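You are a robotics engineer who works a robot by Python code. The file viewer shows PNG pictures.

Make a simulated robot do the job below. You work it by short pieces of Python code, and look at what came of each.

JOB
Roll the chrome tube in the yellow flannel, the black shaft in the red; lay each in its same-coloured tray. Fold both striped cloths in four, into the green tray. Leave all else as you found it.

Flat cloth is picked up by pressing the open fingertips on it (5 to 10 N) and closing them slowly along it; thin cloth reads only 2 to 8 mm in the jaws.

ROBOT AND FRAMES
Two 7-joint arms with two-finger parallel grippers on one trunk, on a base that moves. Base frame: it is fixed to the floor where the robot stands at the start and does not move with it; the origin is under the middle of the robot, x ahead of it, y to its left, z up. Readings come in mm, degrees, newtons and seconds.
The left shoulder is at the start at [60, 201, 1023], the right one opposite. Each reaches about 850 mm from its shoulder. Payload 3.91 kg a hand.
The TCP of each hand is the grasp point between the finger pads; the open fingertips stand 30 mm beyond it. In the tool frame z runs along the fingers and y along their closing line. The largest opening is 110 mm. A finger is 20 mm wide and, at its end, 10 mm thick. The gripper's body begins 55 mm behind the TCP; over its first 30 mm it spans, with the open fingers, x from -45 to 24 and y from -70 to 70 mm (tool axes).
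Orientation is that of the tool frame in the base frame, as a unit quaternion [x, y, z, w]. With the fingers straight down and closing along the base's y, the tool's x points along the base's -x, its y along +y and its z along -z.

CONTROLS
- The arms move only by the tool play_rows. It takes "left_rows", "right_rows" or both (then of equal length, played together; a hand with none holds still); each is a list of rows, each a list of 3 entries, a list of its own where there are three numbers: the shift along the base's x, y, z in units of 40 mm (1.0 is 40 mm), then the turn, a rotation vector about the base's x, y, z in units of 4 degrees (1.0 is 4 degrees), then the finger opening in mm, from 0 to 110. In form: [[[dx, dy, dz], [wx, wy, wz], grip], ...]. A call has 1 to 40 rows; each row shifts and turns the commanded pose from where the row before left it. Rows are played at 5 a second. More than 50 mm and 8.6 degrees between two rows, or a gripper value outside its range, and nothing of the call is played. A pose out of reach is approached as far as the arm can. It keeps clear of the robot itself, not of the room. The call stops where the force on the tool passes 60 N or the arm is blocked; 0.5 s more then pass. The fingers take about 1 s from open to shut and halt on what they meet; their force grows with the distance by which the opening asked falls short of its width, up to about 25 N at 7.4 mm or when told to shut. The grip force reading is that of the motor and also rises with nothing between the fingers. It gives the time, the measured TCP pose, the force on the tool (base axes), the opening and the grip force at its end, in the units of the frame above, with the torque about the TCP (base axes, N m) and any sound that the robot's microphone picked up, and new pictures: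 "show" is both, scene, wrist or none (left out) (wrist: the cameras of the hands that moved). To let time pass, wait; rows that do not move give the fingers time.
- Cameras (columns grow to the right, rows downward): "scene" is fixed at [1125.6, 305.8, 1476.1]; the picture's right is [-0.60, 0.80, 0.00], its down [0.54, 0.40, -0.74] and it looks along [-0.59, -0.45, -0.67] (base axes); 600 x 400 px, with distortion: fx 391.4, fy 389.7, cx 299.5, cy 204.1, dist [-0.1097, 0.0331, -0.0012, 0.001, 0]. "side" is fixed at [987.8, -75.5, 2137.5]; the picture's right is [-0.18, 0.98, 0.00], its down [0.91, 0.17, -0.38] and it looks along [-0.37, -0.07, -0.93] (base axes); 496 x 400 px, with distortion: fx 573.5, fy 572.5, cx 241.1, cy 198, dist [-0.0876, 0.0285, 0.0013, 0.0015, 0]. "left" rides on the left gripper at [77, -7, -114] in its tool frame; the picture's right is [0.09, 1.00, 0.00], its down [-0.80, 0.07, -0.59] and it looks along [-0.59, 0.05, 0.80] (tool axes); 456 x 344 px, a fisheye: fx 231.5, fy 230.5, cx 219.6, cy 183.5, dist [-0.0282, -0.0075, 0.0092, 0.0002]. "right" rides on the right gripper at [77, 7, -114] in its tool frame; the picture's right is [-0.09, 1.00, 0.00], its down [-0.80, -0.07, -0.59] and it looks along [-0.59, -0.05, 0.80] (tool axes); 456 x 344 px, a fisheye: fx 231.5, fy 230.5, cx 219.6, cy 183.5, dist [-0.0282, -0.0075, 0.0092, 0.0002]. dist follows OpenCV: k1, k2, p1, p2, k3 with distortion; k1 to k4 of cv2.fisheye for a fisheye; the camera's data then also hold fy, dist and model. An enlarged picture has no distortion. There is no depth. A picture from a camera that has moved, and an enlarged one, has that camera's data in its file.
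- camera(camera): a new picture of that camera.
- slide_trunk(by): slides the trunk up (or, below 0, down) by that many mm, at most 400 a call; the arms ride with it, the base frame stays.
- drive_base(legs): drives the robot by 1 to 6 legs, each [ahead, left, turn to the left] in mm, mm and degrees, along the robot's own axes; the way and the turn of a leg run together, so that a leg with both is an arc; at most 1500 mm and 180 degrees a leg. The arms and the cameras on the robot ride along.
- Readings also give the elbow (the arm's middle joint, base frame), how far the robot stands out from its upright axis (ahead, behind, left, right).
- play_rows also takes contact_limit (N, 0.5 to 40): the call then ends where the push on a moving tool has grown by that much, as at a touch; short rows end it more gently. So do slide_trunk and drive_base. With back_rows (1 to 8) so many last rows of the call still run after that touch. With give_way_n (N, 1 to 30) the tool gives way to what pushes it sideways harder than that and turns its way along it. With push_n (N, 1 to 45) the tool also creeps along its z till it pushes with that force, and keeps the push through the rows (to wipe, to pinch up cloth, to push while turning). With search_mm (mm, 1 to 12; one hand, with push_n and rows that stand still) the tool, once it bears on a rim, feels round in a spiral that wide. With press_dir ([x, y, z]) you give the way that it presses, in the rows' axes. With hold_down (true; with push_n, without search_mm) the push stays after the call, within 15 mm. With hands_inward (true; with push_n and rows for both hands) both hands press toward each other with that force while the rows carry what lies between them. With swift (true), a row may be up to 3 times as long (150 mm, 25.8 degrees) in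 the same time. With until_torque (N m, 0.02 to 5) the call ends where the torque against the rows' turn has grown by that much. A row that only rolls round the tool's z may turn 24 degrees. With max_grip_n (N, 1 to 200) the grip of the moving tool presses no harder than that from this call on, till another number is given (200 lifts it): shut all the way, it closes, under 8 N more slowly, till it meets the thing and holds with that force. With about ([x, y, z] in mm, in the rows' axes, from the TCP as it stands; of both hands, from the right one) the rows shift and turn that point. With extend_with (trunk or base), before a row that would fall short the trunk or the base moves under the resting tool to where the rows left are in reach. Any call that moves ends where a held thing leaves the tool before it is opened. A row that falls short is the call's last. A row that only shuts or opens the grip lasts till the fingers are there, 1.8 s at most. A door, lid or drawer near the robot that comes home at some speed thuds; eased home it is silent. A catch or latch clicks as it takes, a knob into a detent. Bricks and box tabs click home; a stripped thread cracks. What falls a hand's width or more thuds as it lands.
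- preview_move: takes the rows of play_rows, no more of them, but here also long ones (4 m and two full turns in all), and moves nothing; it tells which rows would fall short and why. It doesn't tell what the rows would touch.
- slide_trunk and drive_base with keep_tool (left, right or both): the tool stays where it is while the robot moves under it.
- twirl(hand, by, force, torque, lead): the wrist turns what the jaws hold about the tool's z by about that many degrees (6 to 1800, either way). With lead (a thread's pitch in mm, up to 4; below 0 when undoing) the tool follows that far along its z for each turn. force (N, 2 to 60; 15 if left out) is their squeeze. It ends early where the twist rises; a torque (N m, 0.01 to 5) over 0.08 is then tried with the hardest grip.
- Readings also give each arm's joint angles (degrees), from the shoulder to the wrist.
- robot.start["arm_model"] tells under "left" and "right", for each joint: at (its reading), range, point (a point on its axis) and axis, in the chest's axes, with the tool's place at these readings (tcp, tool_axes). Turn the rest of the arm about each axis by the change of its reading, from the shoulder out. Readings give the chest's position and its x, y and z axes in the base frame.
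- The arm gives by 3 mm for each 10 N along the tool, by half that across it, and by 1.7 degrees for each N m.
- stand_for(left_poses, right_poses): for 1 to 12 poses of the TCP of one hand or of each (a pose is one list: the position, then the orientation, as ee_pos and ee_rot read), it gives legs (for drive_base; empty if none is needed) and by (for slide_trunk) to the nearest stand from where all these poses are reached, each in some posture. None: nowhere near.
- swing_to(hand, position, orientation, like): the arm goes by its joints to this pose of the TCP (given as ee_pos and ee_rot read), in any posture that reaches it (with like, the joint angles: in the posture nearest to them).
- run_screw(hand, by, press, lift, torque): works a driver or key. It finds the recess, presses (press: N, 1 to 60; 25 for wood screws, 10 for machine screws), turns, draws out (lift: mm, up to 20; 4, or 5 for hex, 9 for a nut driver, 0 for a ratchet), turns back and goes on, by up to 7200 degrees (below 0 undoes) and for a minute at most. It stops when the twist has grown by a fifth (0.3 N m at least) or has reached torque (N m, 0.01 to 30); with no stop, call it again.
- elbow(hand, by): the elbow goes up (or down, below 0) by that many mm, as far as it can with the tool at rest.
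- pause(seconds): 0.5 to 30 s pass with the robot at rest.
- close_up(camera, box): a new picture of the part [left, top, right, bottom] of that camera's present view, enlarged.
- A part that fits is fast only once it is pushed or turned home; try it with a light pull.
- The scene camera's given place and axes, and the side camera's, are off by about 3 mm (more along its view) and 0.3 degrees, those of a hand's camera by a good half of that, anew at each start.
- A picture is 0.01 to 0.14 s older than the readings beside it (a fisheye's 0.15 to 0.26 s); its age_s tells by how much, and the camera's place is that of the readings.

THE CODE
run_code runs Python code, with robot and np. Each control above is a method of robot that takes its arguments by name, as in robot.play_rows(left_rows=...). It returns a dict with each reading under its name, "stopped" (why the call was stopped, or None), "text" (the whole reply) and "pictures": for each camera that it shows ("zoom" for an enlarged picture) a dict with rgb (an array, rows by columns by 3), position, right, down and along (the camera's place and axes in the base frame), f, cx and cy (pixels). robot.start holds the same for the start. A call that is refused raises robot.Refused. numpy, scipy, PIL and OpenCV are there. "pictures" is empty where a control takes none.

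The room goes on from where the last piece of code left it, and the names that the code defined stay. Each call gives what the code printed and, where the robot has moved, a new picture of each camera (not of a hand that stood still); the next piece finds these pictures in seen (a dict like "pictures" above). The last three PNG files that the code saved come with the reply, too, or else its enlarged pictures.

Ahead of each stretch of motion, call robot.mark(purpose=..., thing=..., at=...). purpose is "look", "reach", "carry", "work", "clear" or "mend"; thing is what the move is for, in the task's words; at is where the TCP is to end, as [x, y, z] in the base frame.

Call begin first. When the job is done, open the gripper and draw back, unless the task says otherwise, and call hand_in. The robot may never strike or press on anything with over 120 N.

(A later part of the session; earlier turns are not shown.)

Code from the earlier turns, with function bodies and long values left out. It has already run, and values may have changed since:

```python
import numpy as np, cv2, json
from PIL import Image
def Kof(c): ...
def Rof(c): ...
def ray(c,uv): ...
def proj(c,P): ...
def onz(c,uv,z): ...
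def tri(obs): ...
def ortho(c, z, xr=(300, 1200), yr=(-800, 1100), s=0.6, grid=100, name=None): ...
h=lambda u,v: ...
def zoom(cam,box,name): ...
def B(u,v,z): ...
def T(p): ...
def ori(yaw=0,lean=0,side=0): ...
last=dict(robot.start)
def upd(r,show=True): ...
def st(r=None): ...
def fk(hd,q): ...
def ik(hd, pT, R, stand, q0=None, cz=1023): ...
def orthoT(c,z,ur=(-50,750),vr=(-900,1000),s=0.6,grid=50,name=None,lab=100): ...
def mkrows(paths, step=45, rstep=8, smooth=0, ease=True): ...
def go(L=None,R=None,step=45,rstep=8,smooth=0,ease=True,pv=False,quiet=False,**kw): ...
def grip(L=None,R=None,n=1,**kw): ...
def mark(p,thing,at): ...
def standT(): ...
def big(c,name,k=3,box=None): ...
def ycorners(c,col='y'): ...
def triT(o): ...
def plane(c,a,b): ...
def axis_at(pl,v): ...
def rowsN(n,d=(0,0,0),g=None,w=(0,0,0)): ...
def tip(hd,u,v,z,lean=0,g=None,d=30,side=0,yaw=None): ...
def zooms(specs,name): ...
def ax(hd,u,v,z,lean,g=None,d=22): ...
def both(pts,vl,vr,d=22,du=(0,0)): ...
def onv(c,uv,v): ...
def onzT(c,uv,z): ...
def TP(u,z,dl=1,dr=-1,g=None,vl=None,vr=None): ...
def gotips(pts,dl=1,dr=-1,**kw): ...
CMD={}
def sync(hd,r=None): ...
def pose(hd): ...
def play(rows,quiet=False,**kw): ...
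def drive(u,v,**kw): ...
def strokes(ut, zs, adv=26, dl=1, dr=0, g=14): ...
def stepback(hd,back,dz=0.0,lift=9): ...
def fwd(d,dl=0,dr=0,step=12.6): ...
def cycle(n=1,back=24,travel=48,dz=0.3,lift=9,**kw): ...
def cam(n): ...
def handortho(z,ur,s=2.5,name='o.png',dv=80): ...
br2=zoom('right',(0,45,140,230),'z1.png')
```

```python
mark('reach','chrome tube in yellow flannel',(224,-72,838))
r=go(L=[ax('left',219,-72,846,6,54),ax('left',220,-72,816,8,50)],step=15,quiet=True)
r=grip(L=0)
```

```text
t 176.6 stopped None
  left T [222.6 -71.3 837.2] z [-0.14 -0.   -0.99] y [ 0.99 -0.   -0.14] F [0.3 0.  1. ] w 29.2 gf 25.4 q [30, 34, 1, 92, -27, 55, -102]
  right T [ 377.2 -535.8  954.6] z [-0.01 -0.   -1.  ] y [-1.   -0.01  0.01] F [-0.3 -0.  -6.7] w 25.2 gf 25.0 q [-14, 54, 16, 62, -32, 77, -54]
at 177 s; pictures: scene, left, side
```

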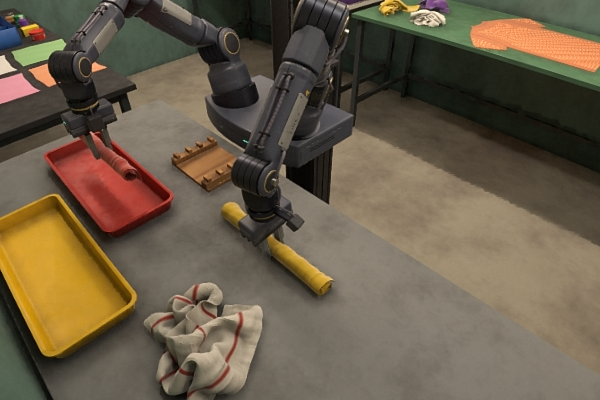

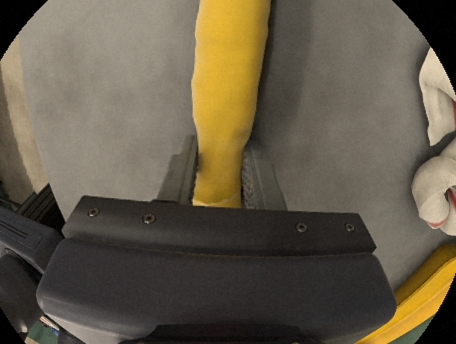

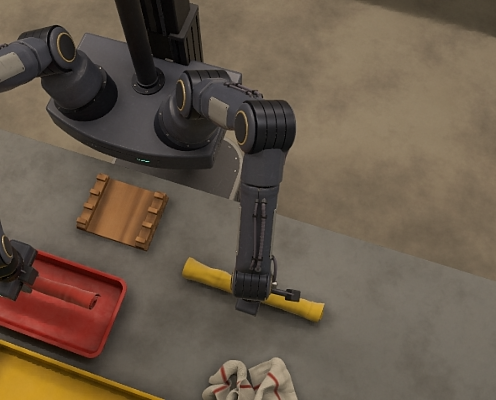

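```python
mark('carry','chrome tube in yellow flannel',(577,-366,841))
Lw=[ax('left',222,-72,850,6),ax('left',280,-95,905,0),ax('left',470,-200,910,-12),ax('left',588,-350,895,-24),ax('left',592,-366,860,-24),ax('left',586,-366,828,-21)]
Rw=[(T(CMD['right'][0]),),((385,-560,950),),((400,-582,935),ori(90)),((405,-582,915),),((405,-582,900),),((403,-582,890),)]
r=go(L=Lw,R=Rw,step=[30,45,45,45,35,25],smooth=1)
r=go(L=[ax('left',583,-366,812,-20)],step=4,ease=False,contact_limit=3)
```

```text
t 181.1 stopped None
  left T [ 577.8 -365.9  848.3] z [ 0.36  0.   -0.93] y [0.93 0.   0.36] F [ 0.  -0.2 -3. ] w 29.2 gf 25.2 q [-5, 81, 5, 19, -29, 62, -79]
  right T [ 402.4 -582.   890.5] z [-0.01 -0.   -1.  ] y [-1.   -0.01  0.01] F [ 0.1 -0.5 -6.6] w 25.2 gf 24.7 q [-8, 58, 14, 63, -34, 70, -59]
t 182.5 stopped stopped in row 5 (left hand): the force on the tool changed by as much as was asked; the commanded pose now lies on the row's line, as far along as the tool got
  left T [ 576.1 -365.2  841.1] z [ 0.35 -0.   -0.94] y [0.94 0.   0.35] F [ 0.5 -0.6 -0.6] w 29.2 gf 24.9 q [-5, 82, 5, 19, -29, 62, -80]
  right T [ 402.5 -582.1  890.4] z [-0.01 -0.   -1.  ] y [-1.   -0.01  0.01] F [-0.1 -0.1 -6.8] w 25.2 gf 25.1 q [-8, 58, 15, 63, -34, 70, -59]
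at 183 s; pictures: scene, right, left, side
```

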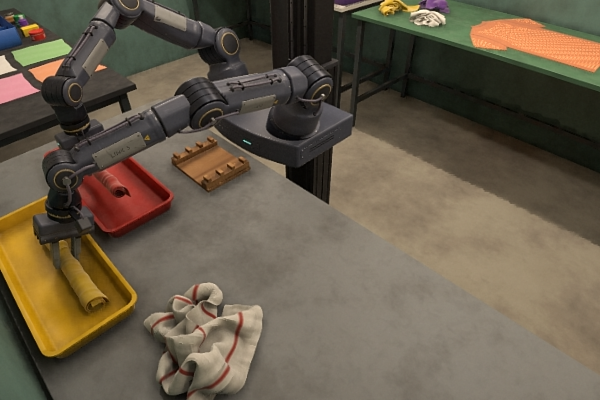

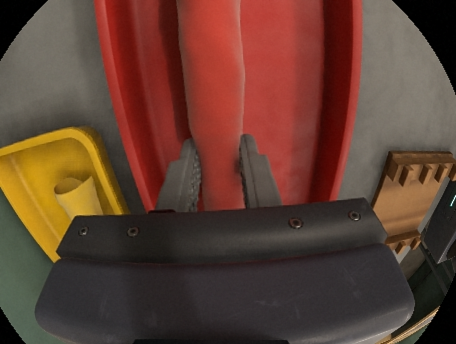

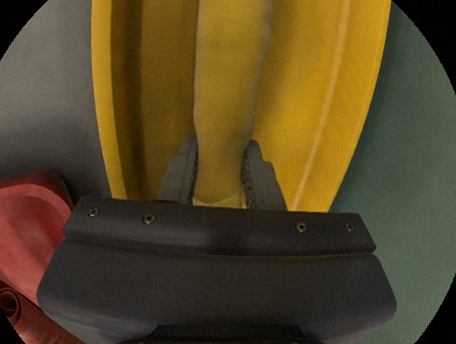

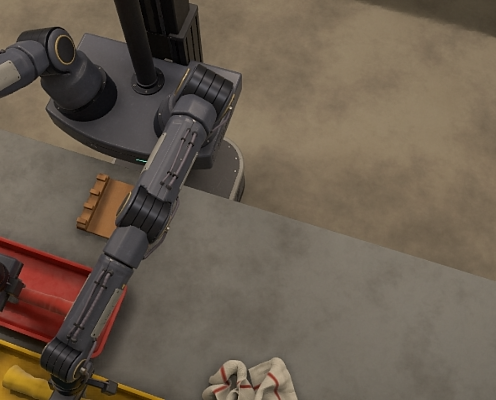

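```python
mark('clear','chrome tube in yellow flannel',(545,-366,915))
p=T(CMD['left'][0])
r=go(L=[(p+[0,0,1],None,34),(p+[-1,0,3.5],None,40),(p+[-2,0,6],None,45),(p+[-14,0,38],None,48),(p+[-50,20,90],None,48)],step=[1,2.7,2.7,18,35],ease=False)
cs2=zooms([('scene',(20,235,130,335)),('scene',(85,155,165,215))],'z2.png')
cs=zooms([('left',(130,0,330,200)),('right',(0,130,120,250))],'z1.png')
```

```text
t 185.0 stopped None
  left T [ 526.9 -345.6  931. ] z [ 0.34 -0.   -0.94] y [0.94 0.   0.34] F [ 0.2 -0.4  0.5] w 48.3 gf 0.0 q [-6, 61, 4, 45, -29, 59, -75]
  right T [ 402.4 -582.   890.5] z [-0.01 -0.   -1.  ] y [-1.   -0.01  0.01] F [ 0.  -0.2 -6.9] w 25.2 gf 24.8 q [-8, 58, 15, 63, -34, 70, -59]
at 185 s; pictures: scene, left, side, z2.png, z1.png
```

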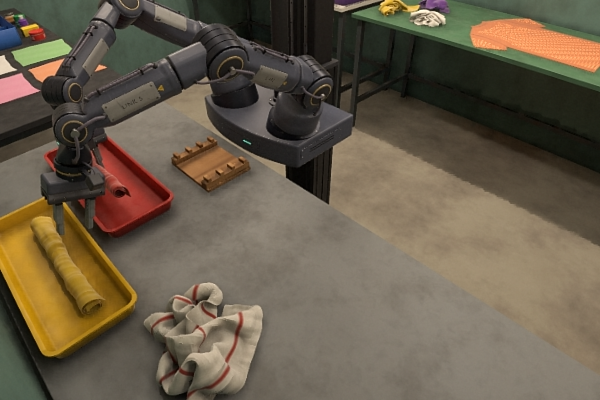

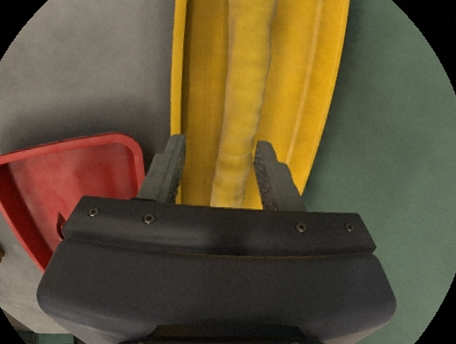

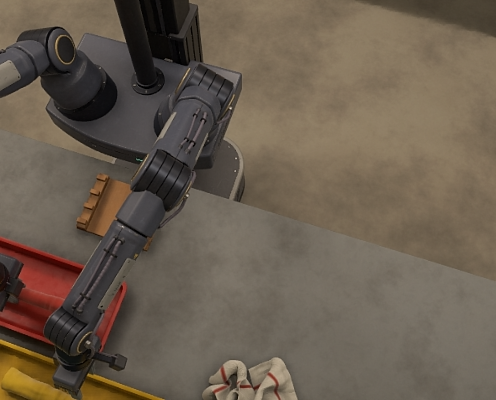

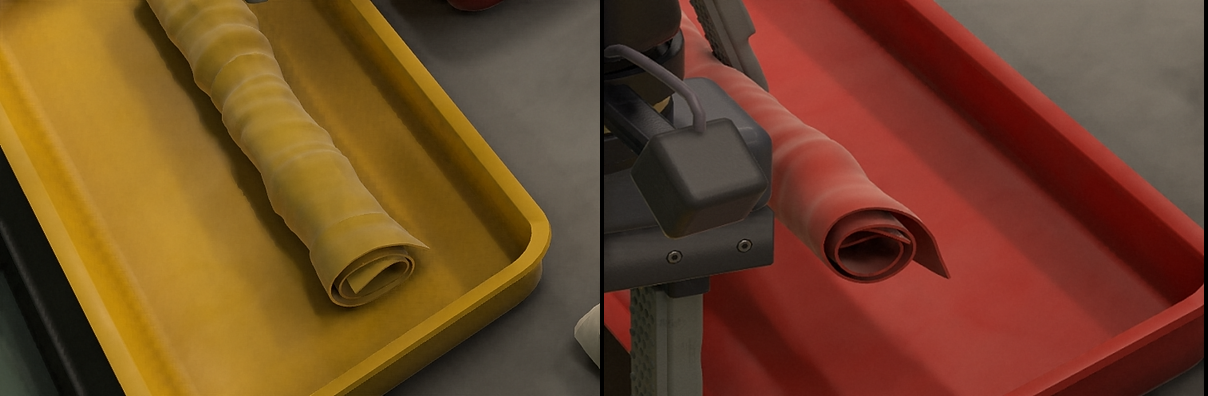

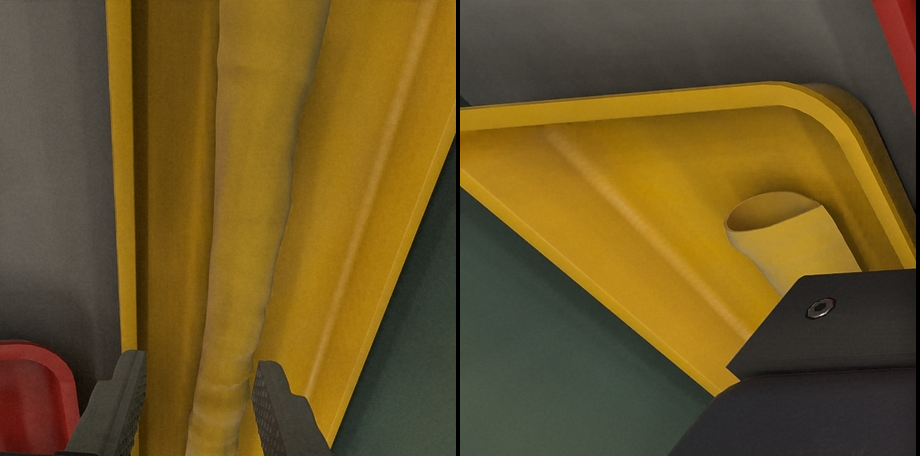

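```python
mark('carry','black shaft in red flannel',(362,-582,837))
r=go(R=[ax('right',412,-582,838,0,d=20),ax('right',400,-582,829,-4,d=20),ax('right',380,-582,823,-10,d=20),ax('right',370,-582,821.5,-12,d=20)],step=[20,12,12,10],smooth=0)
r=go(R=[ax('right',368,-582,810,-12,d=20)],step=3,ease=False,contact_limit=4)
cs2=zooms([('scene',(95,165,175,225)),('side',(0,265,130,360))],'z2.png')
```

```text
t 186.9 stopped None
  left T [ 526.8 -345.6  931. ] z [ 0.34 -0.   -0.94] y [0.94 0.   0.34] F [-0.1 -0.4  0.7] w 48.3 gf 0.1 q [-6, 61, 4, 45, -29, 59, -75]
  right T [ 365.5 -582.5  841.5] z [ 0.2  -0.   -0.98] y [-0.98 -0.01 -0.2 ] F [ 0.3 -0.1 -6.3] w 25.2 gf 24.9 q [-10, 52, 8, 86, -43, 44, -45]
t 188.1 stopped stopped in row 3 (right hand): the force on the tool changed by as much as was asked; the commanded pose now lies on the row's line, as far along as the tool got
  left T [ 526.8 -345.6  931. ] z [ 0.34 -0.   -0.94] y [0.94 0.   0.34] F [ 0.3 -0.5  0.5] w 48.3 gf 0.1 q [-6, 61, 4, 45, -29, 59, -75]
  right T [ 364.3 -581.7  838.7] z [ 0.2  -0.   -0.98] y [-0.98 -0.01 -0.2 ] F [ 0.2 -0.3 -4.2] w 25.2 gf 25.0 q [-10, 52, 8, 87, -44, 43, -44]
at 188 s; pictures: scene, right, side, z2.png
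```

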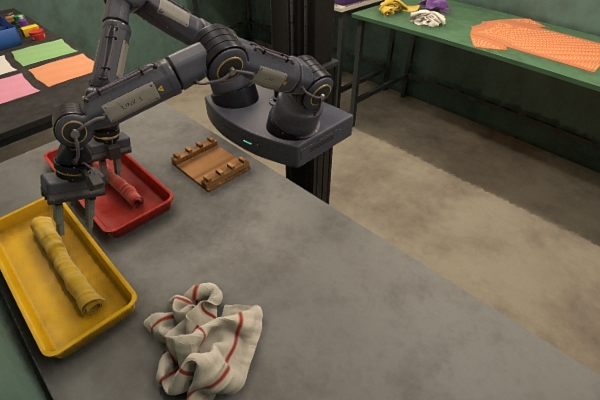

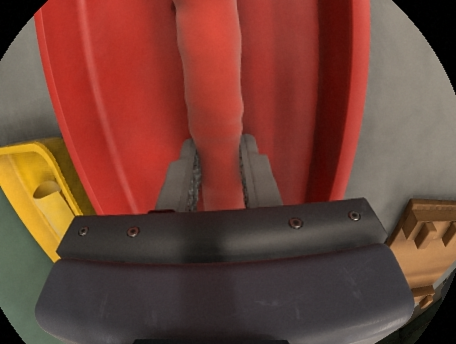

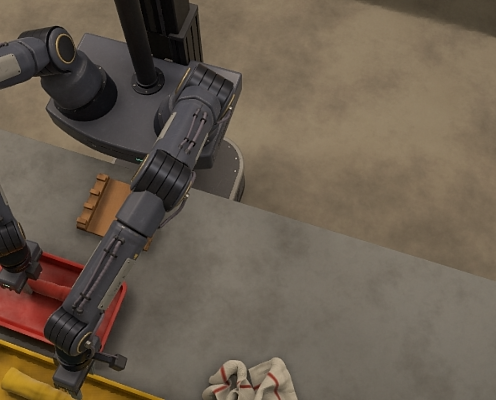

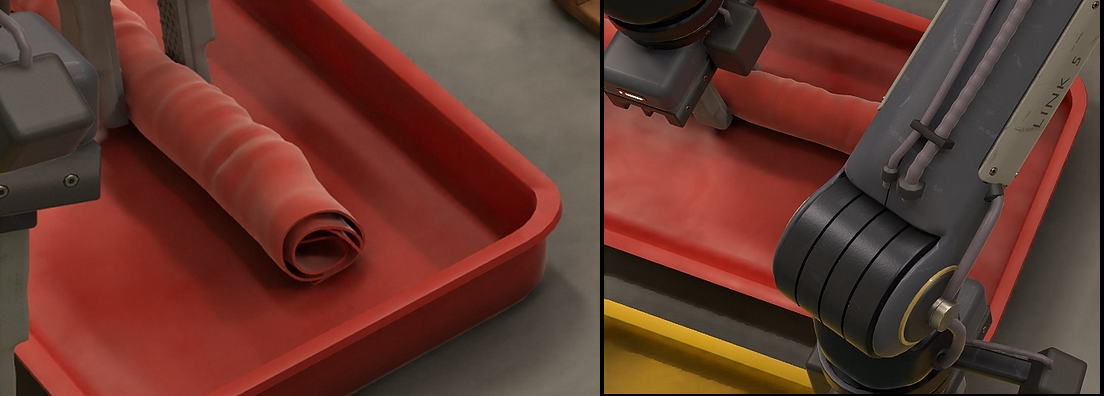

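```python
mark('clear','black shaft in red flannel',(330,-570,930))
p=T(last['right_ee_pos']); sync('right'); p=T(CMD['right'][0])
r=go(R=[(p+[0,0,-1.8],None,24),(p+[0,0,-1.8],None,29),(p+[0,0,-0.5],None,35),(p+[-1,0,2],None,41),(p+[-8,0,36],None,44),(p+[-30,10,85],None,44)],step=[1.8,1e-3,1.3,2.7,17,28],ease=False)
mark('reach','red-striped cloth',(440,-110,975))
r=go(L=[((490,-270,965),ori(-90,-12),45),((440,-110,975),ori(-90,0),40)],smooth=1)
cs2=zooms([('scene',(60,135,175,230)),('scene',(20,200,140,330))],'z2.png')
zl1=zoom('left',(130,0,330,170),'z1.png')
```

```text
t 190.1 stopped None
  left T [ 526.8 -345.6  930.8] z [ 0.34 -0.   -0.94] y [0.94 0.   0.34] F [-0.1 -0.7  0.4] w 48.3 gf 0.0 q [-6, 61, 4, 45, -29, 59, -75]
  right T [ 334.4 -572.1  923.1] z [ 0.2  -0.   -0.98] y [-0.98 -0.01 -0.2 ] F [-0.1 -0.2  0. ] w 42.5 gf 0.0 q [-14, 41, 11, 91, -40, 52, -45]
t 192.2 stopped None
  left T [ 440.2 -109.5  974.9] z [-0.01  0.   -1.  ] y [ 1.   -0.   -0.01] F [-0.   0.1  0.4] w 39.1 gf 0.1 q [14, 56, 5, 29, -24, 91, -103]
  right T [ 334.8 -571.6  923.4] z [ 0.2  -0.   -0.98] y [-0.98 -0.01 -0.2 ] F [ 0.3 -0.3  0.1] w 42.5 gf 0.1 q [-14, 41, 11, 90, -40, 52, -45]
at 192 s; pictures: scene, right, left, side, z2.png, z1.png
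```

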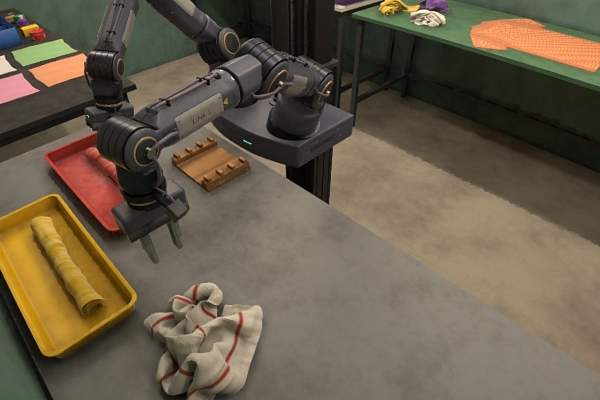

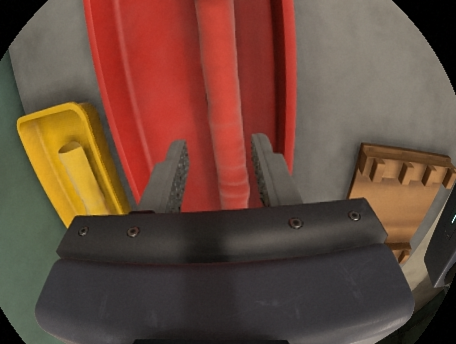

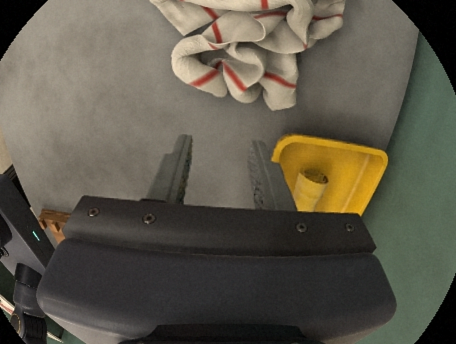

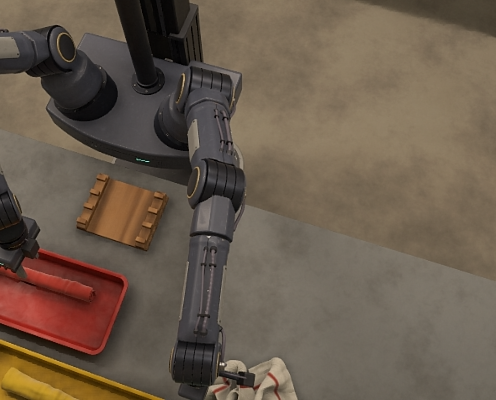

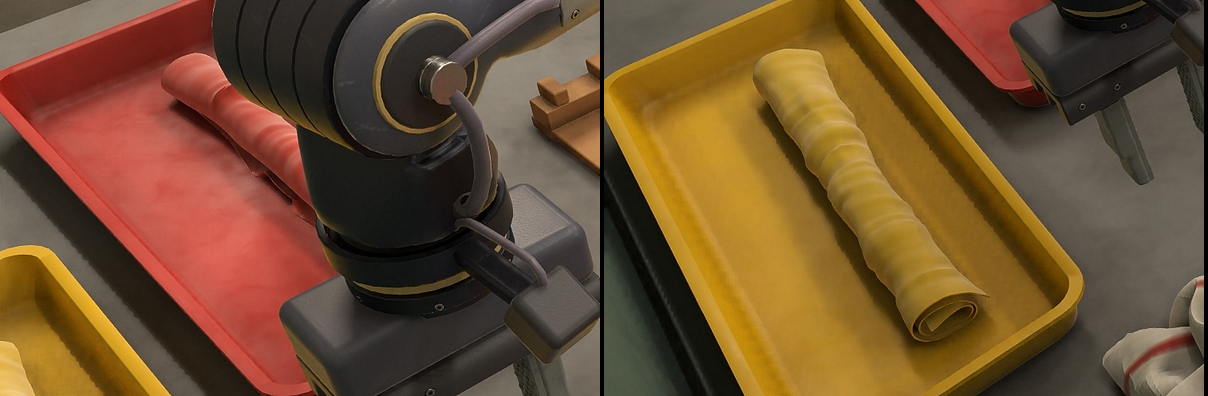

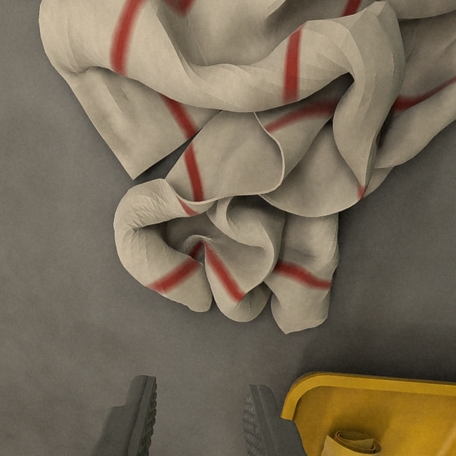

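```python
c5=zooms([('side',(0,255,110,335)),('right',(150,0,300,215))],'z2.png')
zs1=zoom('scene',(135,275,275,400),'z3.png')
Image.fromarray(zs1['rgb']).resize((1200,int(zs1['rgb'].shape[0]*2)),Image.LANCZOS).save('z3.png')
zl2=zoom('left',(145,0,350,115),'z1.png')
Image.fromarray(zl2['rgb']).resize((912,912),Image.LANCZOS).save('z1.png')
```

```text
at 192 s; pictures: z2.png, z3.png, z1.png
```

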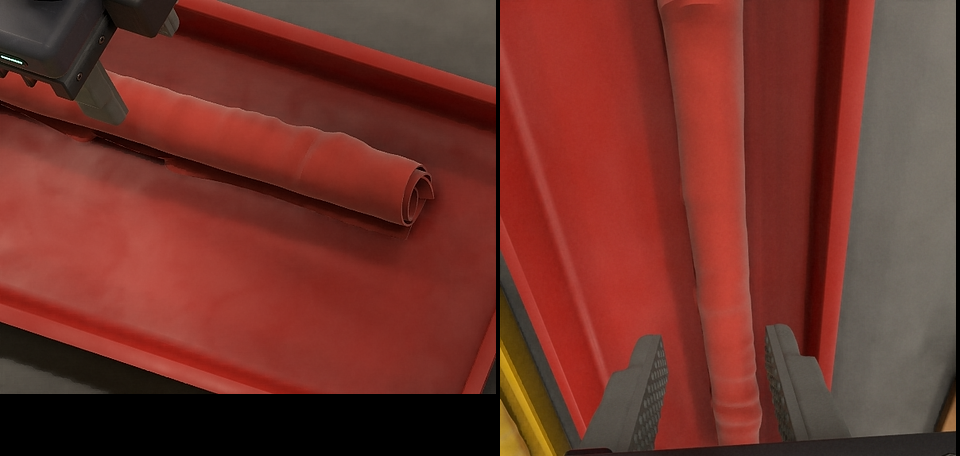

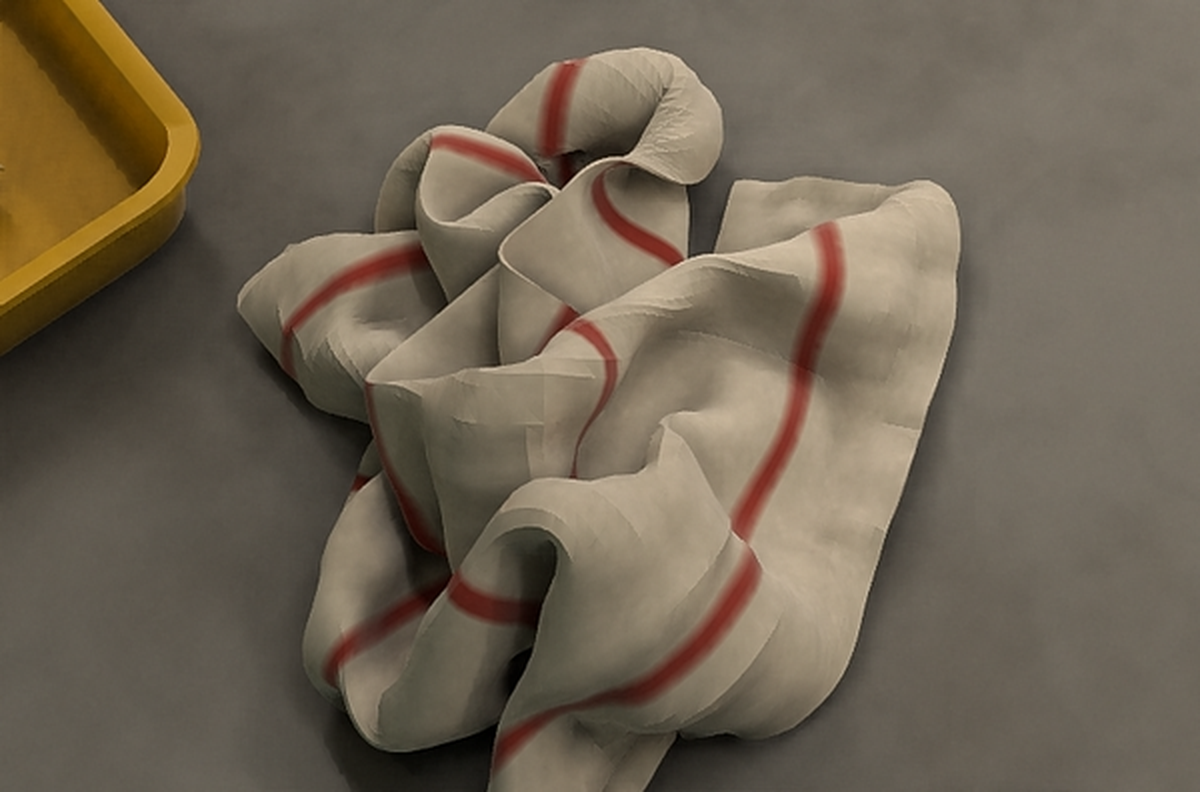

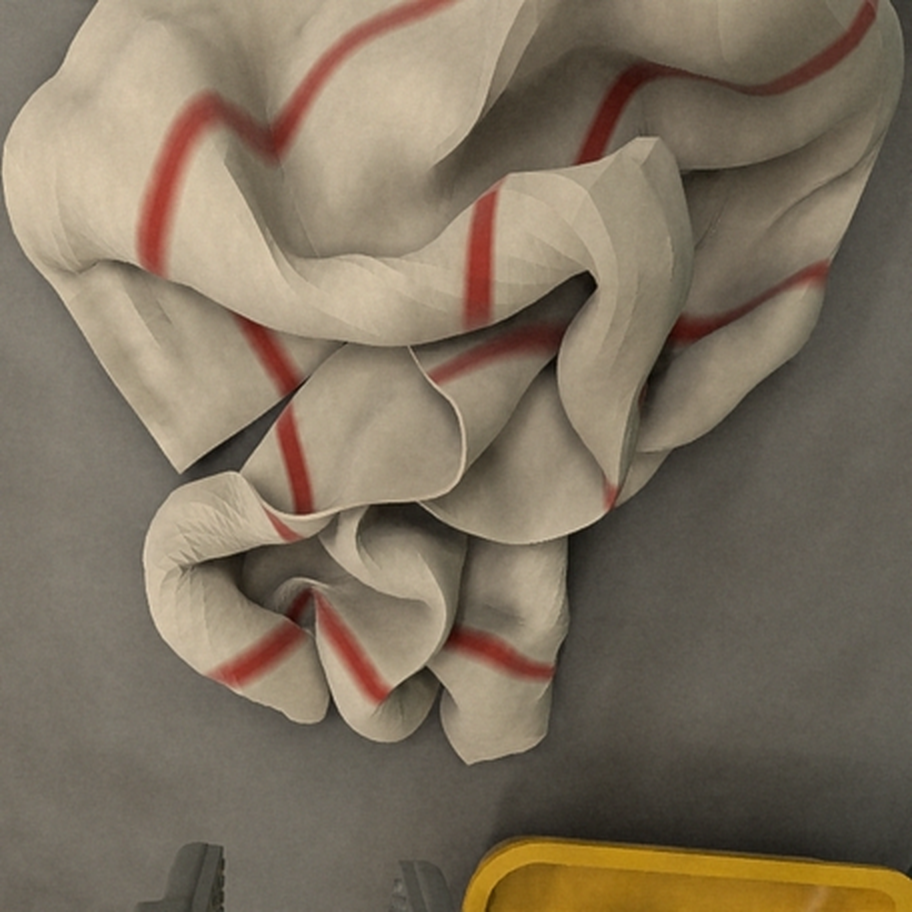

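```python
print('A',triT([(zl2,(90.5,235)),(zs1,(367.5,90.5))]))
mark('reach','red-striped cloth',(520,130,960))
r=drive(-235,20)
r=go(L=[((510,140,965),ori(-90,-22),34)],R=[((365,-10,930),ori(90,0),34)])
zl3=zoom('left',(130,20,330,215),'z1.png'); Image.fromarray(zl3['rgb']).resize((912,912),Image.LANCZOS).save('z1.png')
zr3=zoom('right',(60,40,260,220),'z2.png'); Image.fromarray(zr3['rgb']).resize((912,912),Image.LANCZOS).save('z2.png')
```

```text
A (array([389.4, -30. , 799. ]), array([1.4, 1.4]))
t 195.4 stopped None
  left T [407.4 419.  975.5] z [-0.01  0.01 -1.  ] y [ 1.   -0.01 -0.01] F [-0.   0.3  0.6] w 39.1 gf 0.0 q [14, 56, 5, 29, -24, 91, -103]
  right T [297.8 -41.9 923.3] z [ 0.2   0.   -0.98] y [-0.98  0.   -0.2 ] F [-0.5 -0.2  0.2] w 42.5 gf 0.1 q [-13, 41, 11, 90, -40, 52, -45]
(array([-233.7,   23.9]), -8.0)
t 197.6 stopped None
  left T [510.  139.6 964.7] z [ 0.38 -0.   -0.93] y [0.93 0.   0.38] F [-0.2 -0.3  1. ] w 33.3 gf 0.0 q [-11, 65, 3, 34, -28, 65, -73]
  right T [364.6  -9.8 930.1] z [ 0.  0. -1.] y [-1.  0. -0.] F [-0.4  0.1  0. ] w 33.7 gf 0.1 q [-14, 58, 14, 57, -32, 75, -57]
at 198 s; pictures: scene, right, left, side, z1.png, z2.png
```

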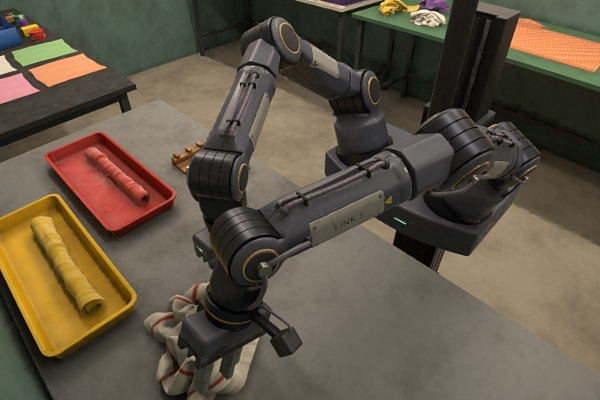

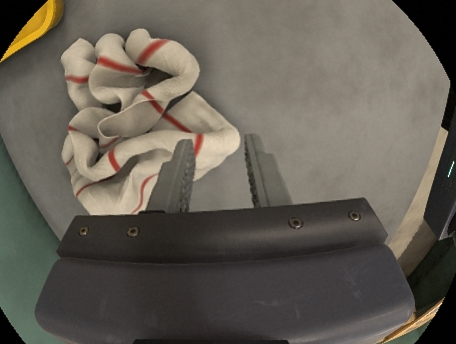

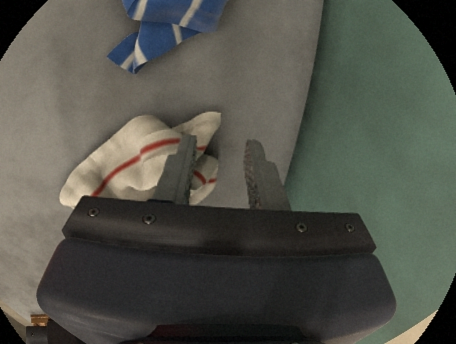

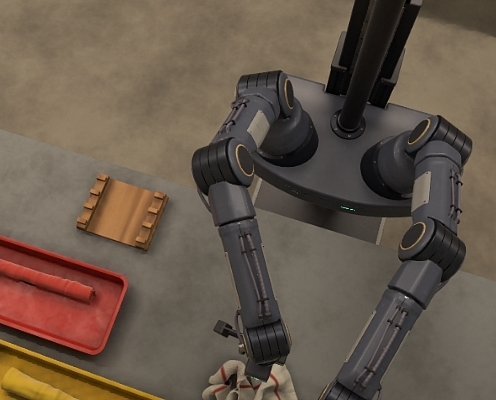

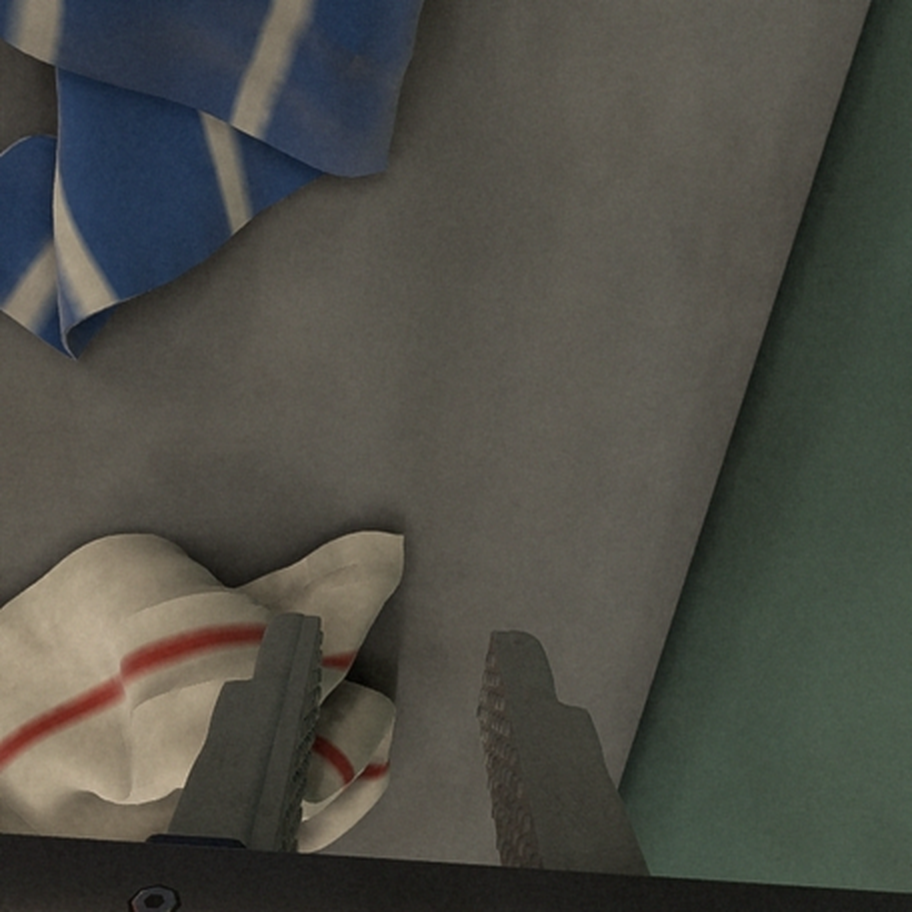

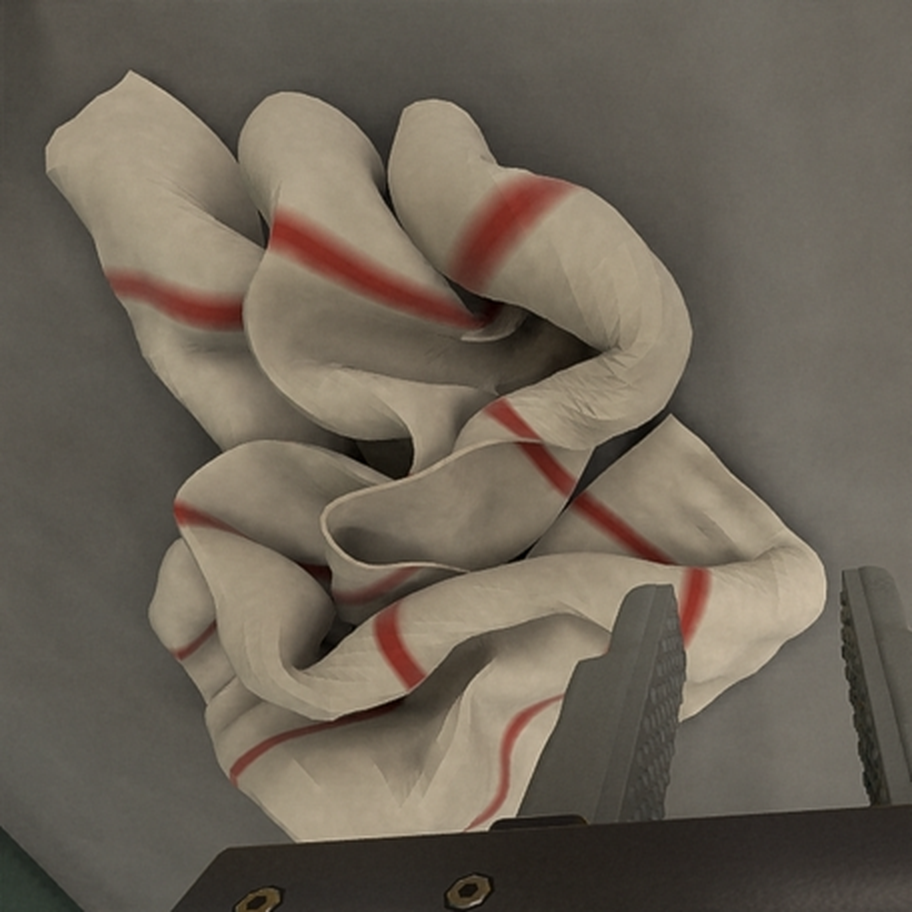

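```python
print('A',triT([(zl2,(90.5,235)),(zs1,(367.5,90.5)),(zr3,(336,207))]))
print('B',onzT(zl3,(202,267.5),802),triT([(zl3,(202,267.5)),(br2,(10,171))]),triT([(zl3,(202,267.5)),(br2,(32,172))]))
a=orthoT(zl3,803,ur=(450,630),vr=(40,220),s=3,grid=10,lab=20)
b=orthoT(zr3,803,ur=(300,480),vr=(-110,70),s=3,grid=10,lab=20)
Image.fromarray(np.hstack([a,b])).save('o.png')
Image.fromarray(br2['rgb'][60:220,0:200]).resize((800,640),Image.LANCZOS).save('o2.png')
```

```text
A (array([389.9, -30.7, 798.4]), array([0.9, 2.1, 1.7]))
B [581.4 116.6 802. ] (array([580.3, 116.1, 804.9]), array([1.4, 1.4])) (array([590.7, 108.7, 781.6]), array([0.2, 0.2]))
at 198 s; pictures: o.png, o2.png
```

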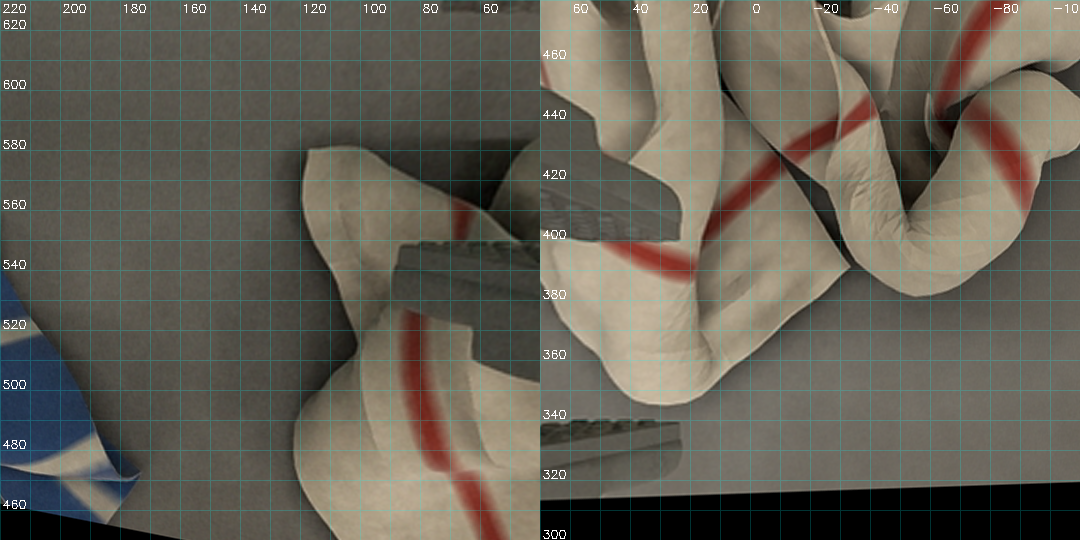

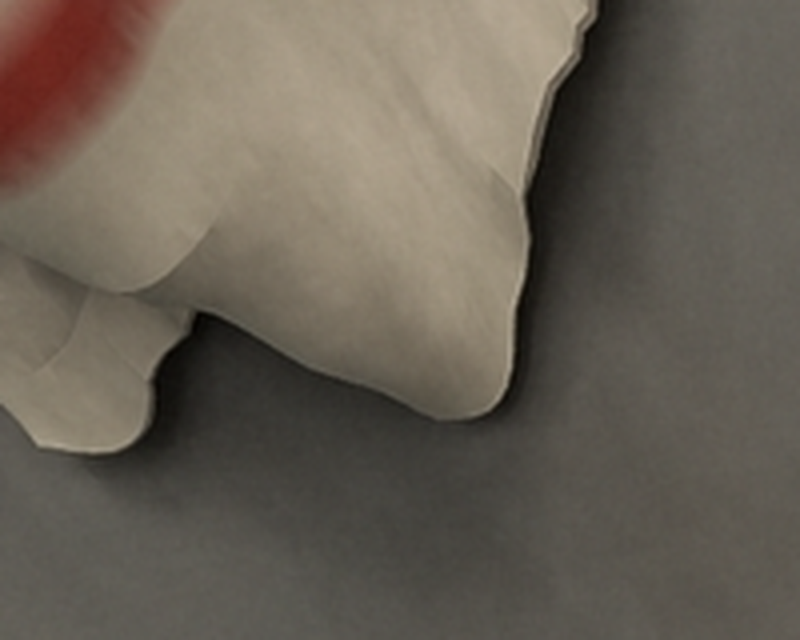

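```python
S=standT()[0]
for a in [tip('left',563,98,803,-32,yaw=-180),tip('left',540,170,890,-30,yaw=-180)]:
    print(a[0].round(),ik('left',a[0],a[1],S))
a=tip('right',393,-9,801,0); print(ik('right',a[0],a[1],S))
mark('reach','red-striped cloth',(393,-10,832))
r=go(L=[tip('left',535,190,915,-27,28,yaw=-150),tip('left',545,190,900,-30,26,yaw=-178)],R=[tip('right',388,-10,865,0,28),tip('right',392,-10,812,0,26)],step=[45,20])
zr4=zoom('right',(140,60,300,215),'z2.png')
```

```text
[547.  98. 828.] (array([  -8.,   81.,    9.,   31.,  -44.,   45., -153.]), 0.0)
[525. 170. 916.] (array([  -2.,   65.,   14.,   43.,  -45.,   49., -157.]), 0.0)
(array([-11.,  72.,  12.,  49., -33.,  70., -60.]), 0.0)
t 200.7 stopped None
  left T [529.6 190.4 926. ] z [ 0.5  -0.01 -0.87] y [ 0.03 -1.    0.02] F [-0.1 -0.9  0.7] w 27.2 gf 0.2 q [-1, 63, 13, 44, -42, 50, -158]
  right T [391.6 -10.  842.2] z [-0.  0. -1.] y [-1.  0.  0.] F [-0.   0.1  0.3] w 27.5 gf 0.0 q [-11, 69, 12, 51, -33, 70, -59]
at 201 s; pictures: scene, right, left, side, z2.png
```

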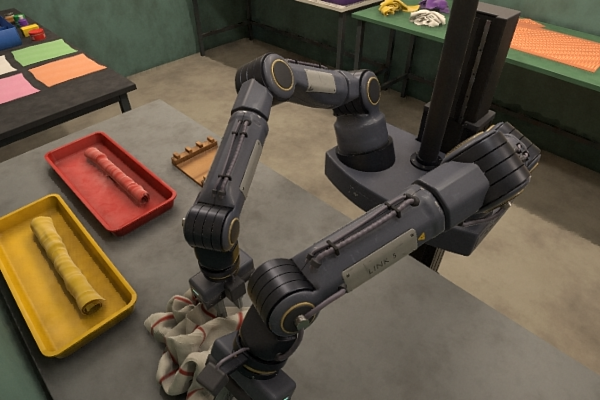

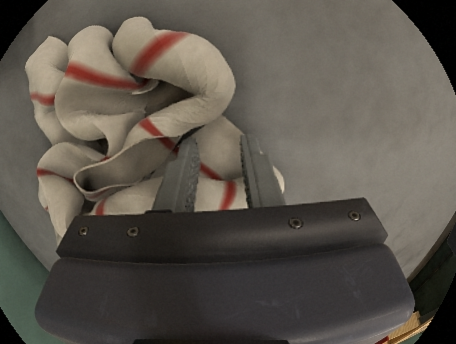

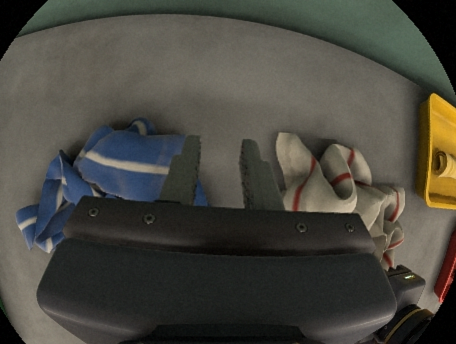

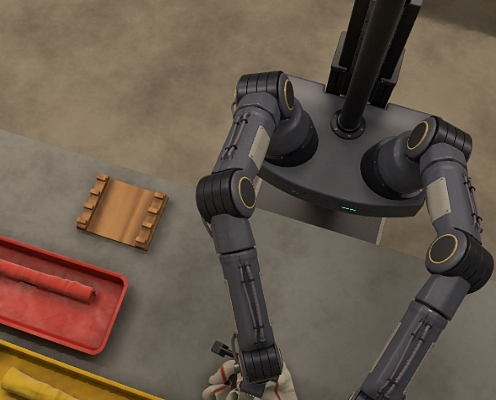

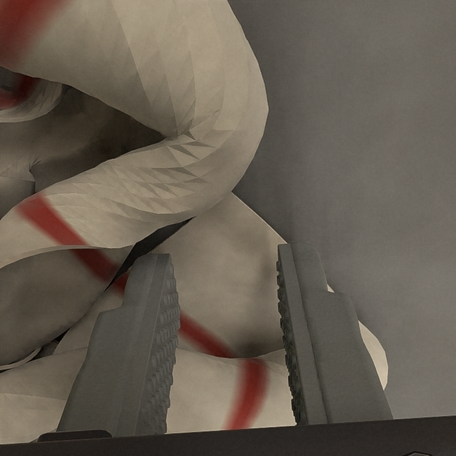

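```python
def pinch(hands,g0,n=5,push=7,shift=None,**kw):
    rows={}
    for hd in hands:
        d=(0,0,0) if shift is None else np.array(shift[hd],float)/n
        rows[hd]=rowsN(3,g=g0)+rowsN(n,d,[g0*(1-(i+1)/n) for i in range(n)])+rowsN(4,g=0)
    return play(rows,push_n=push,**kw)
r=go(R=[tip('right',393,-9,803,0,26)],step=10,quiet=True)
r=pinch(['right'],26)
```

```text
t 204.8 stopped None
  left T [529.5 190.3 926.4] z [ 0.5  -0.01 -0.87] y [ 0.03 -1.    0.02] F [-0.3 -0.6  0.8] w 27.2 gf 0.1 q [-1, 63, 13, 44, -42, 50, -158]
  right T [393.3  -8.5 831.7] z [ 0.  0. -1.] y [-1.  0. -0.] F [ 0.5 -0.1  7.3] w 0.0 gf 19.4 q [-11, 70, 12, 51, -33, 68, -59]
at 205 s; pictures: scene, right, side
```

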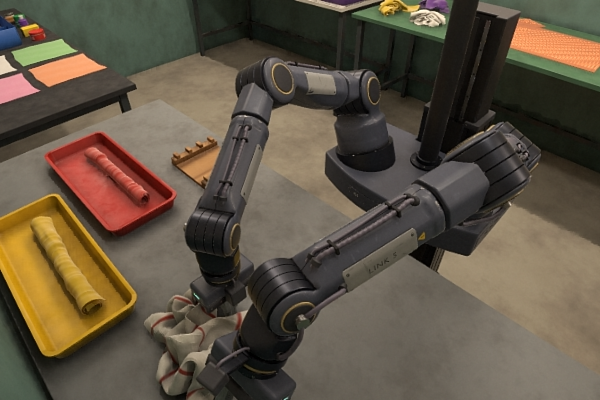

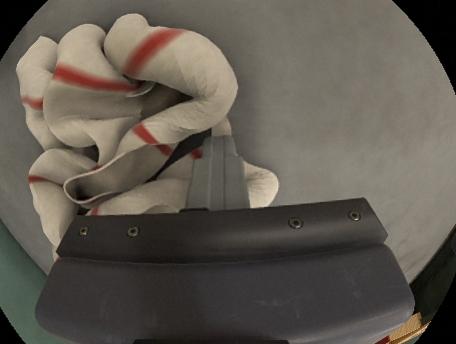

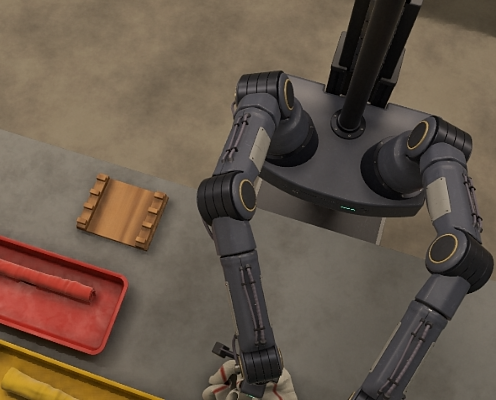

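```python
cs=zooms([('right',(170,100,290,210)),('scene',(190,280,280,345))],'z2.png')
```

```text
at 205 s; pictures: z2.png
```

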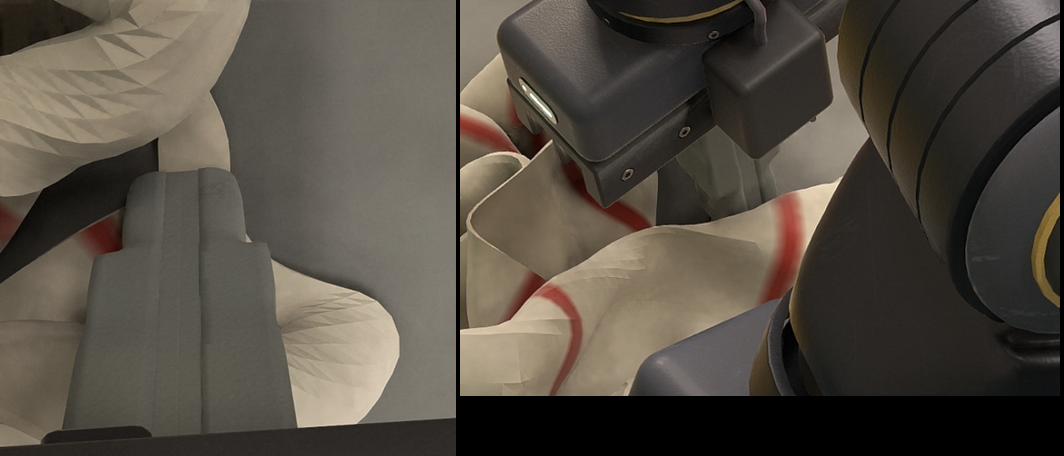

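```python
r=go(R=[tip('right',391,-10,828,0)],step=10)
cs=zooms([('right',(160,90,300,210)),('scene',(190,280,280,345))],'z2.png')
```

```text
t 206.4 stopped None
  left T [529.8 190.5 925.8] z [ 0.5  -0.01 -0.87] y [ 0.03 -1.    0.02] F [-0.1 -0.3  1. ] w 27.2 gf 0.0 q [-1, 63, 13, 44, -42, 50, -158]
  right T [390.6 -10.8 856.6] z [ 0.  0. -1.] y [-1.   -0.01  0.  ] F [-0.1  0.1  0.3] w 0.0 gf 19.1 q [-12, 68, 12, 52, -33, 71, -60]
at 206 s; pictures: scene, right, side, z2.png
```

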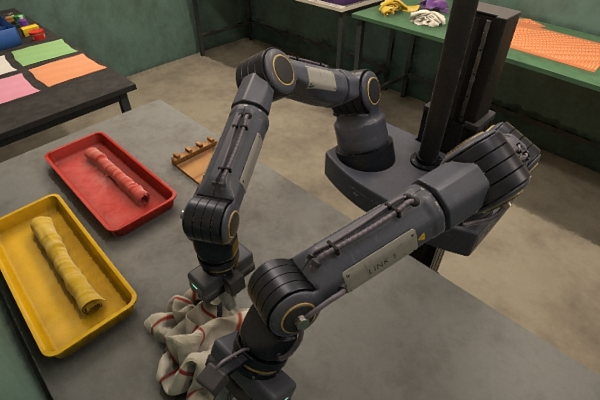

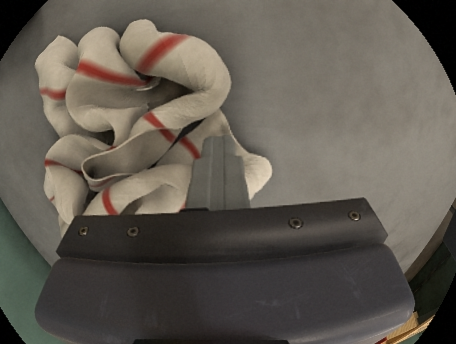

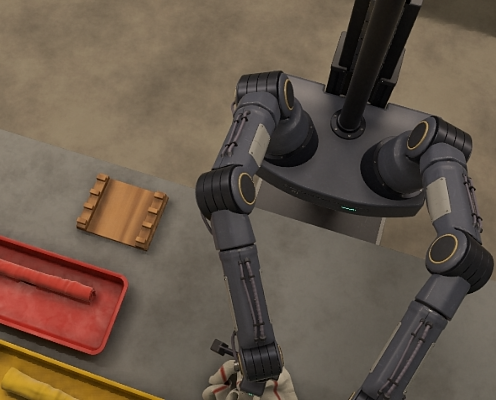

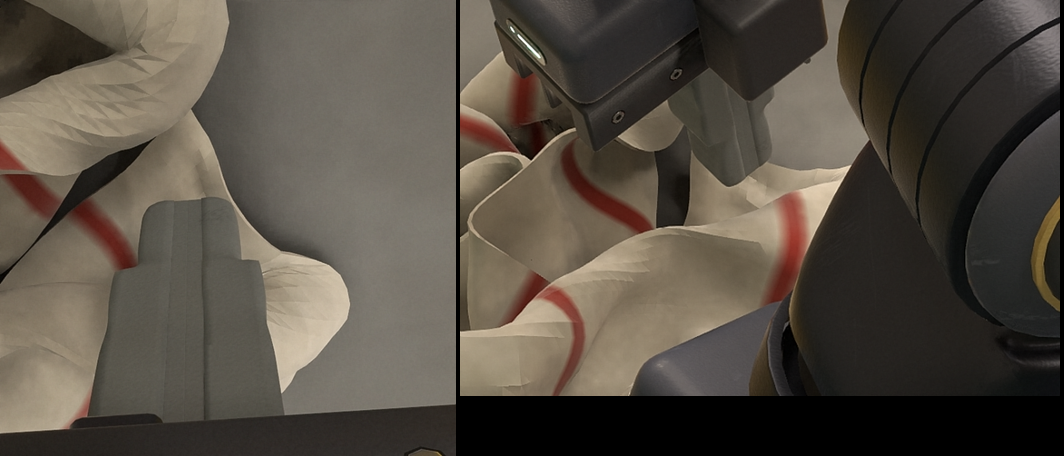

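```python
mark('mend','red-striped cloth',(396,-3,832))
r=go(R=[tip('right',394,-6,828,0,46)],step=3,ease=False)
zr4=zoom('right',(150,70,300,215),'z2.png')
_=orthoT(zr4,803,ur=(330,460),vr=(-70,60),s=5,grid=10,lab=20,name='o.png')
```

```text
t 207.5 stopped None
  left T [529.8 190.5 925.8] z [ 0.5  -0.01 -0.87] y [ 0.03 -1.    0.02] F [-0.1 -0.3  1.1] w 27.2 gf 0.0 q [-1, 63, 13, 44, -42, 50, -158]
  right T [394.8  -6.9 856.3] z [-0. -0. -1.] y [-1.   -0.01  0.  ] F [-0.4 -0.1  0. ] w 45.9 gf 0.1 q [-12, 69, 12, 49, -32, 72, -60]
at 208 s; pictures: scene, right, side, z2.png, o.png
```

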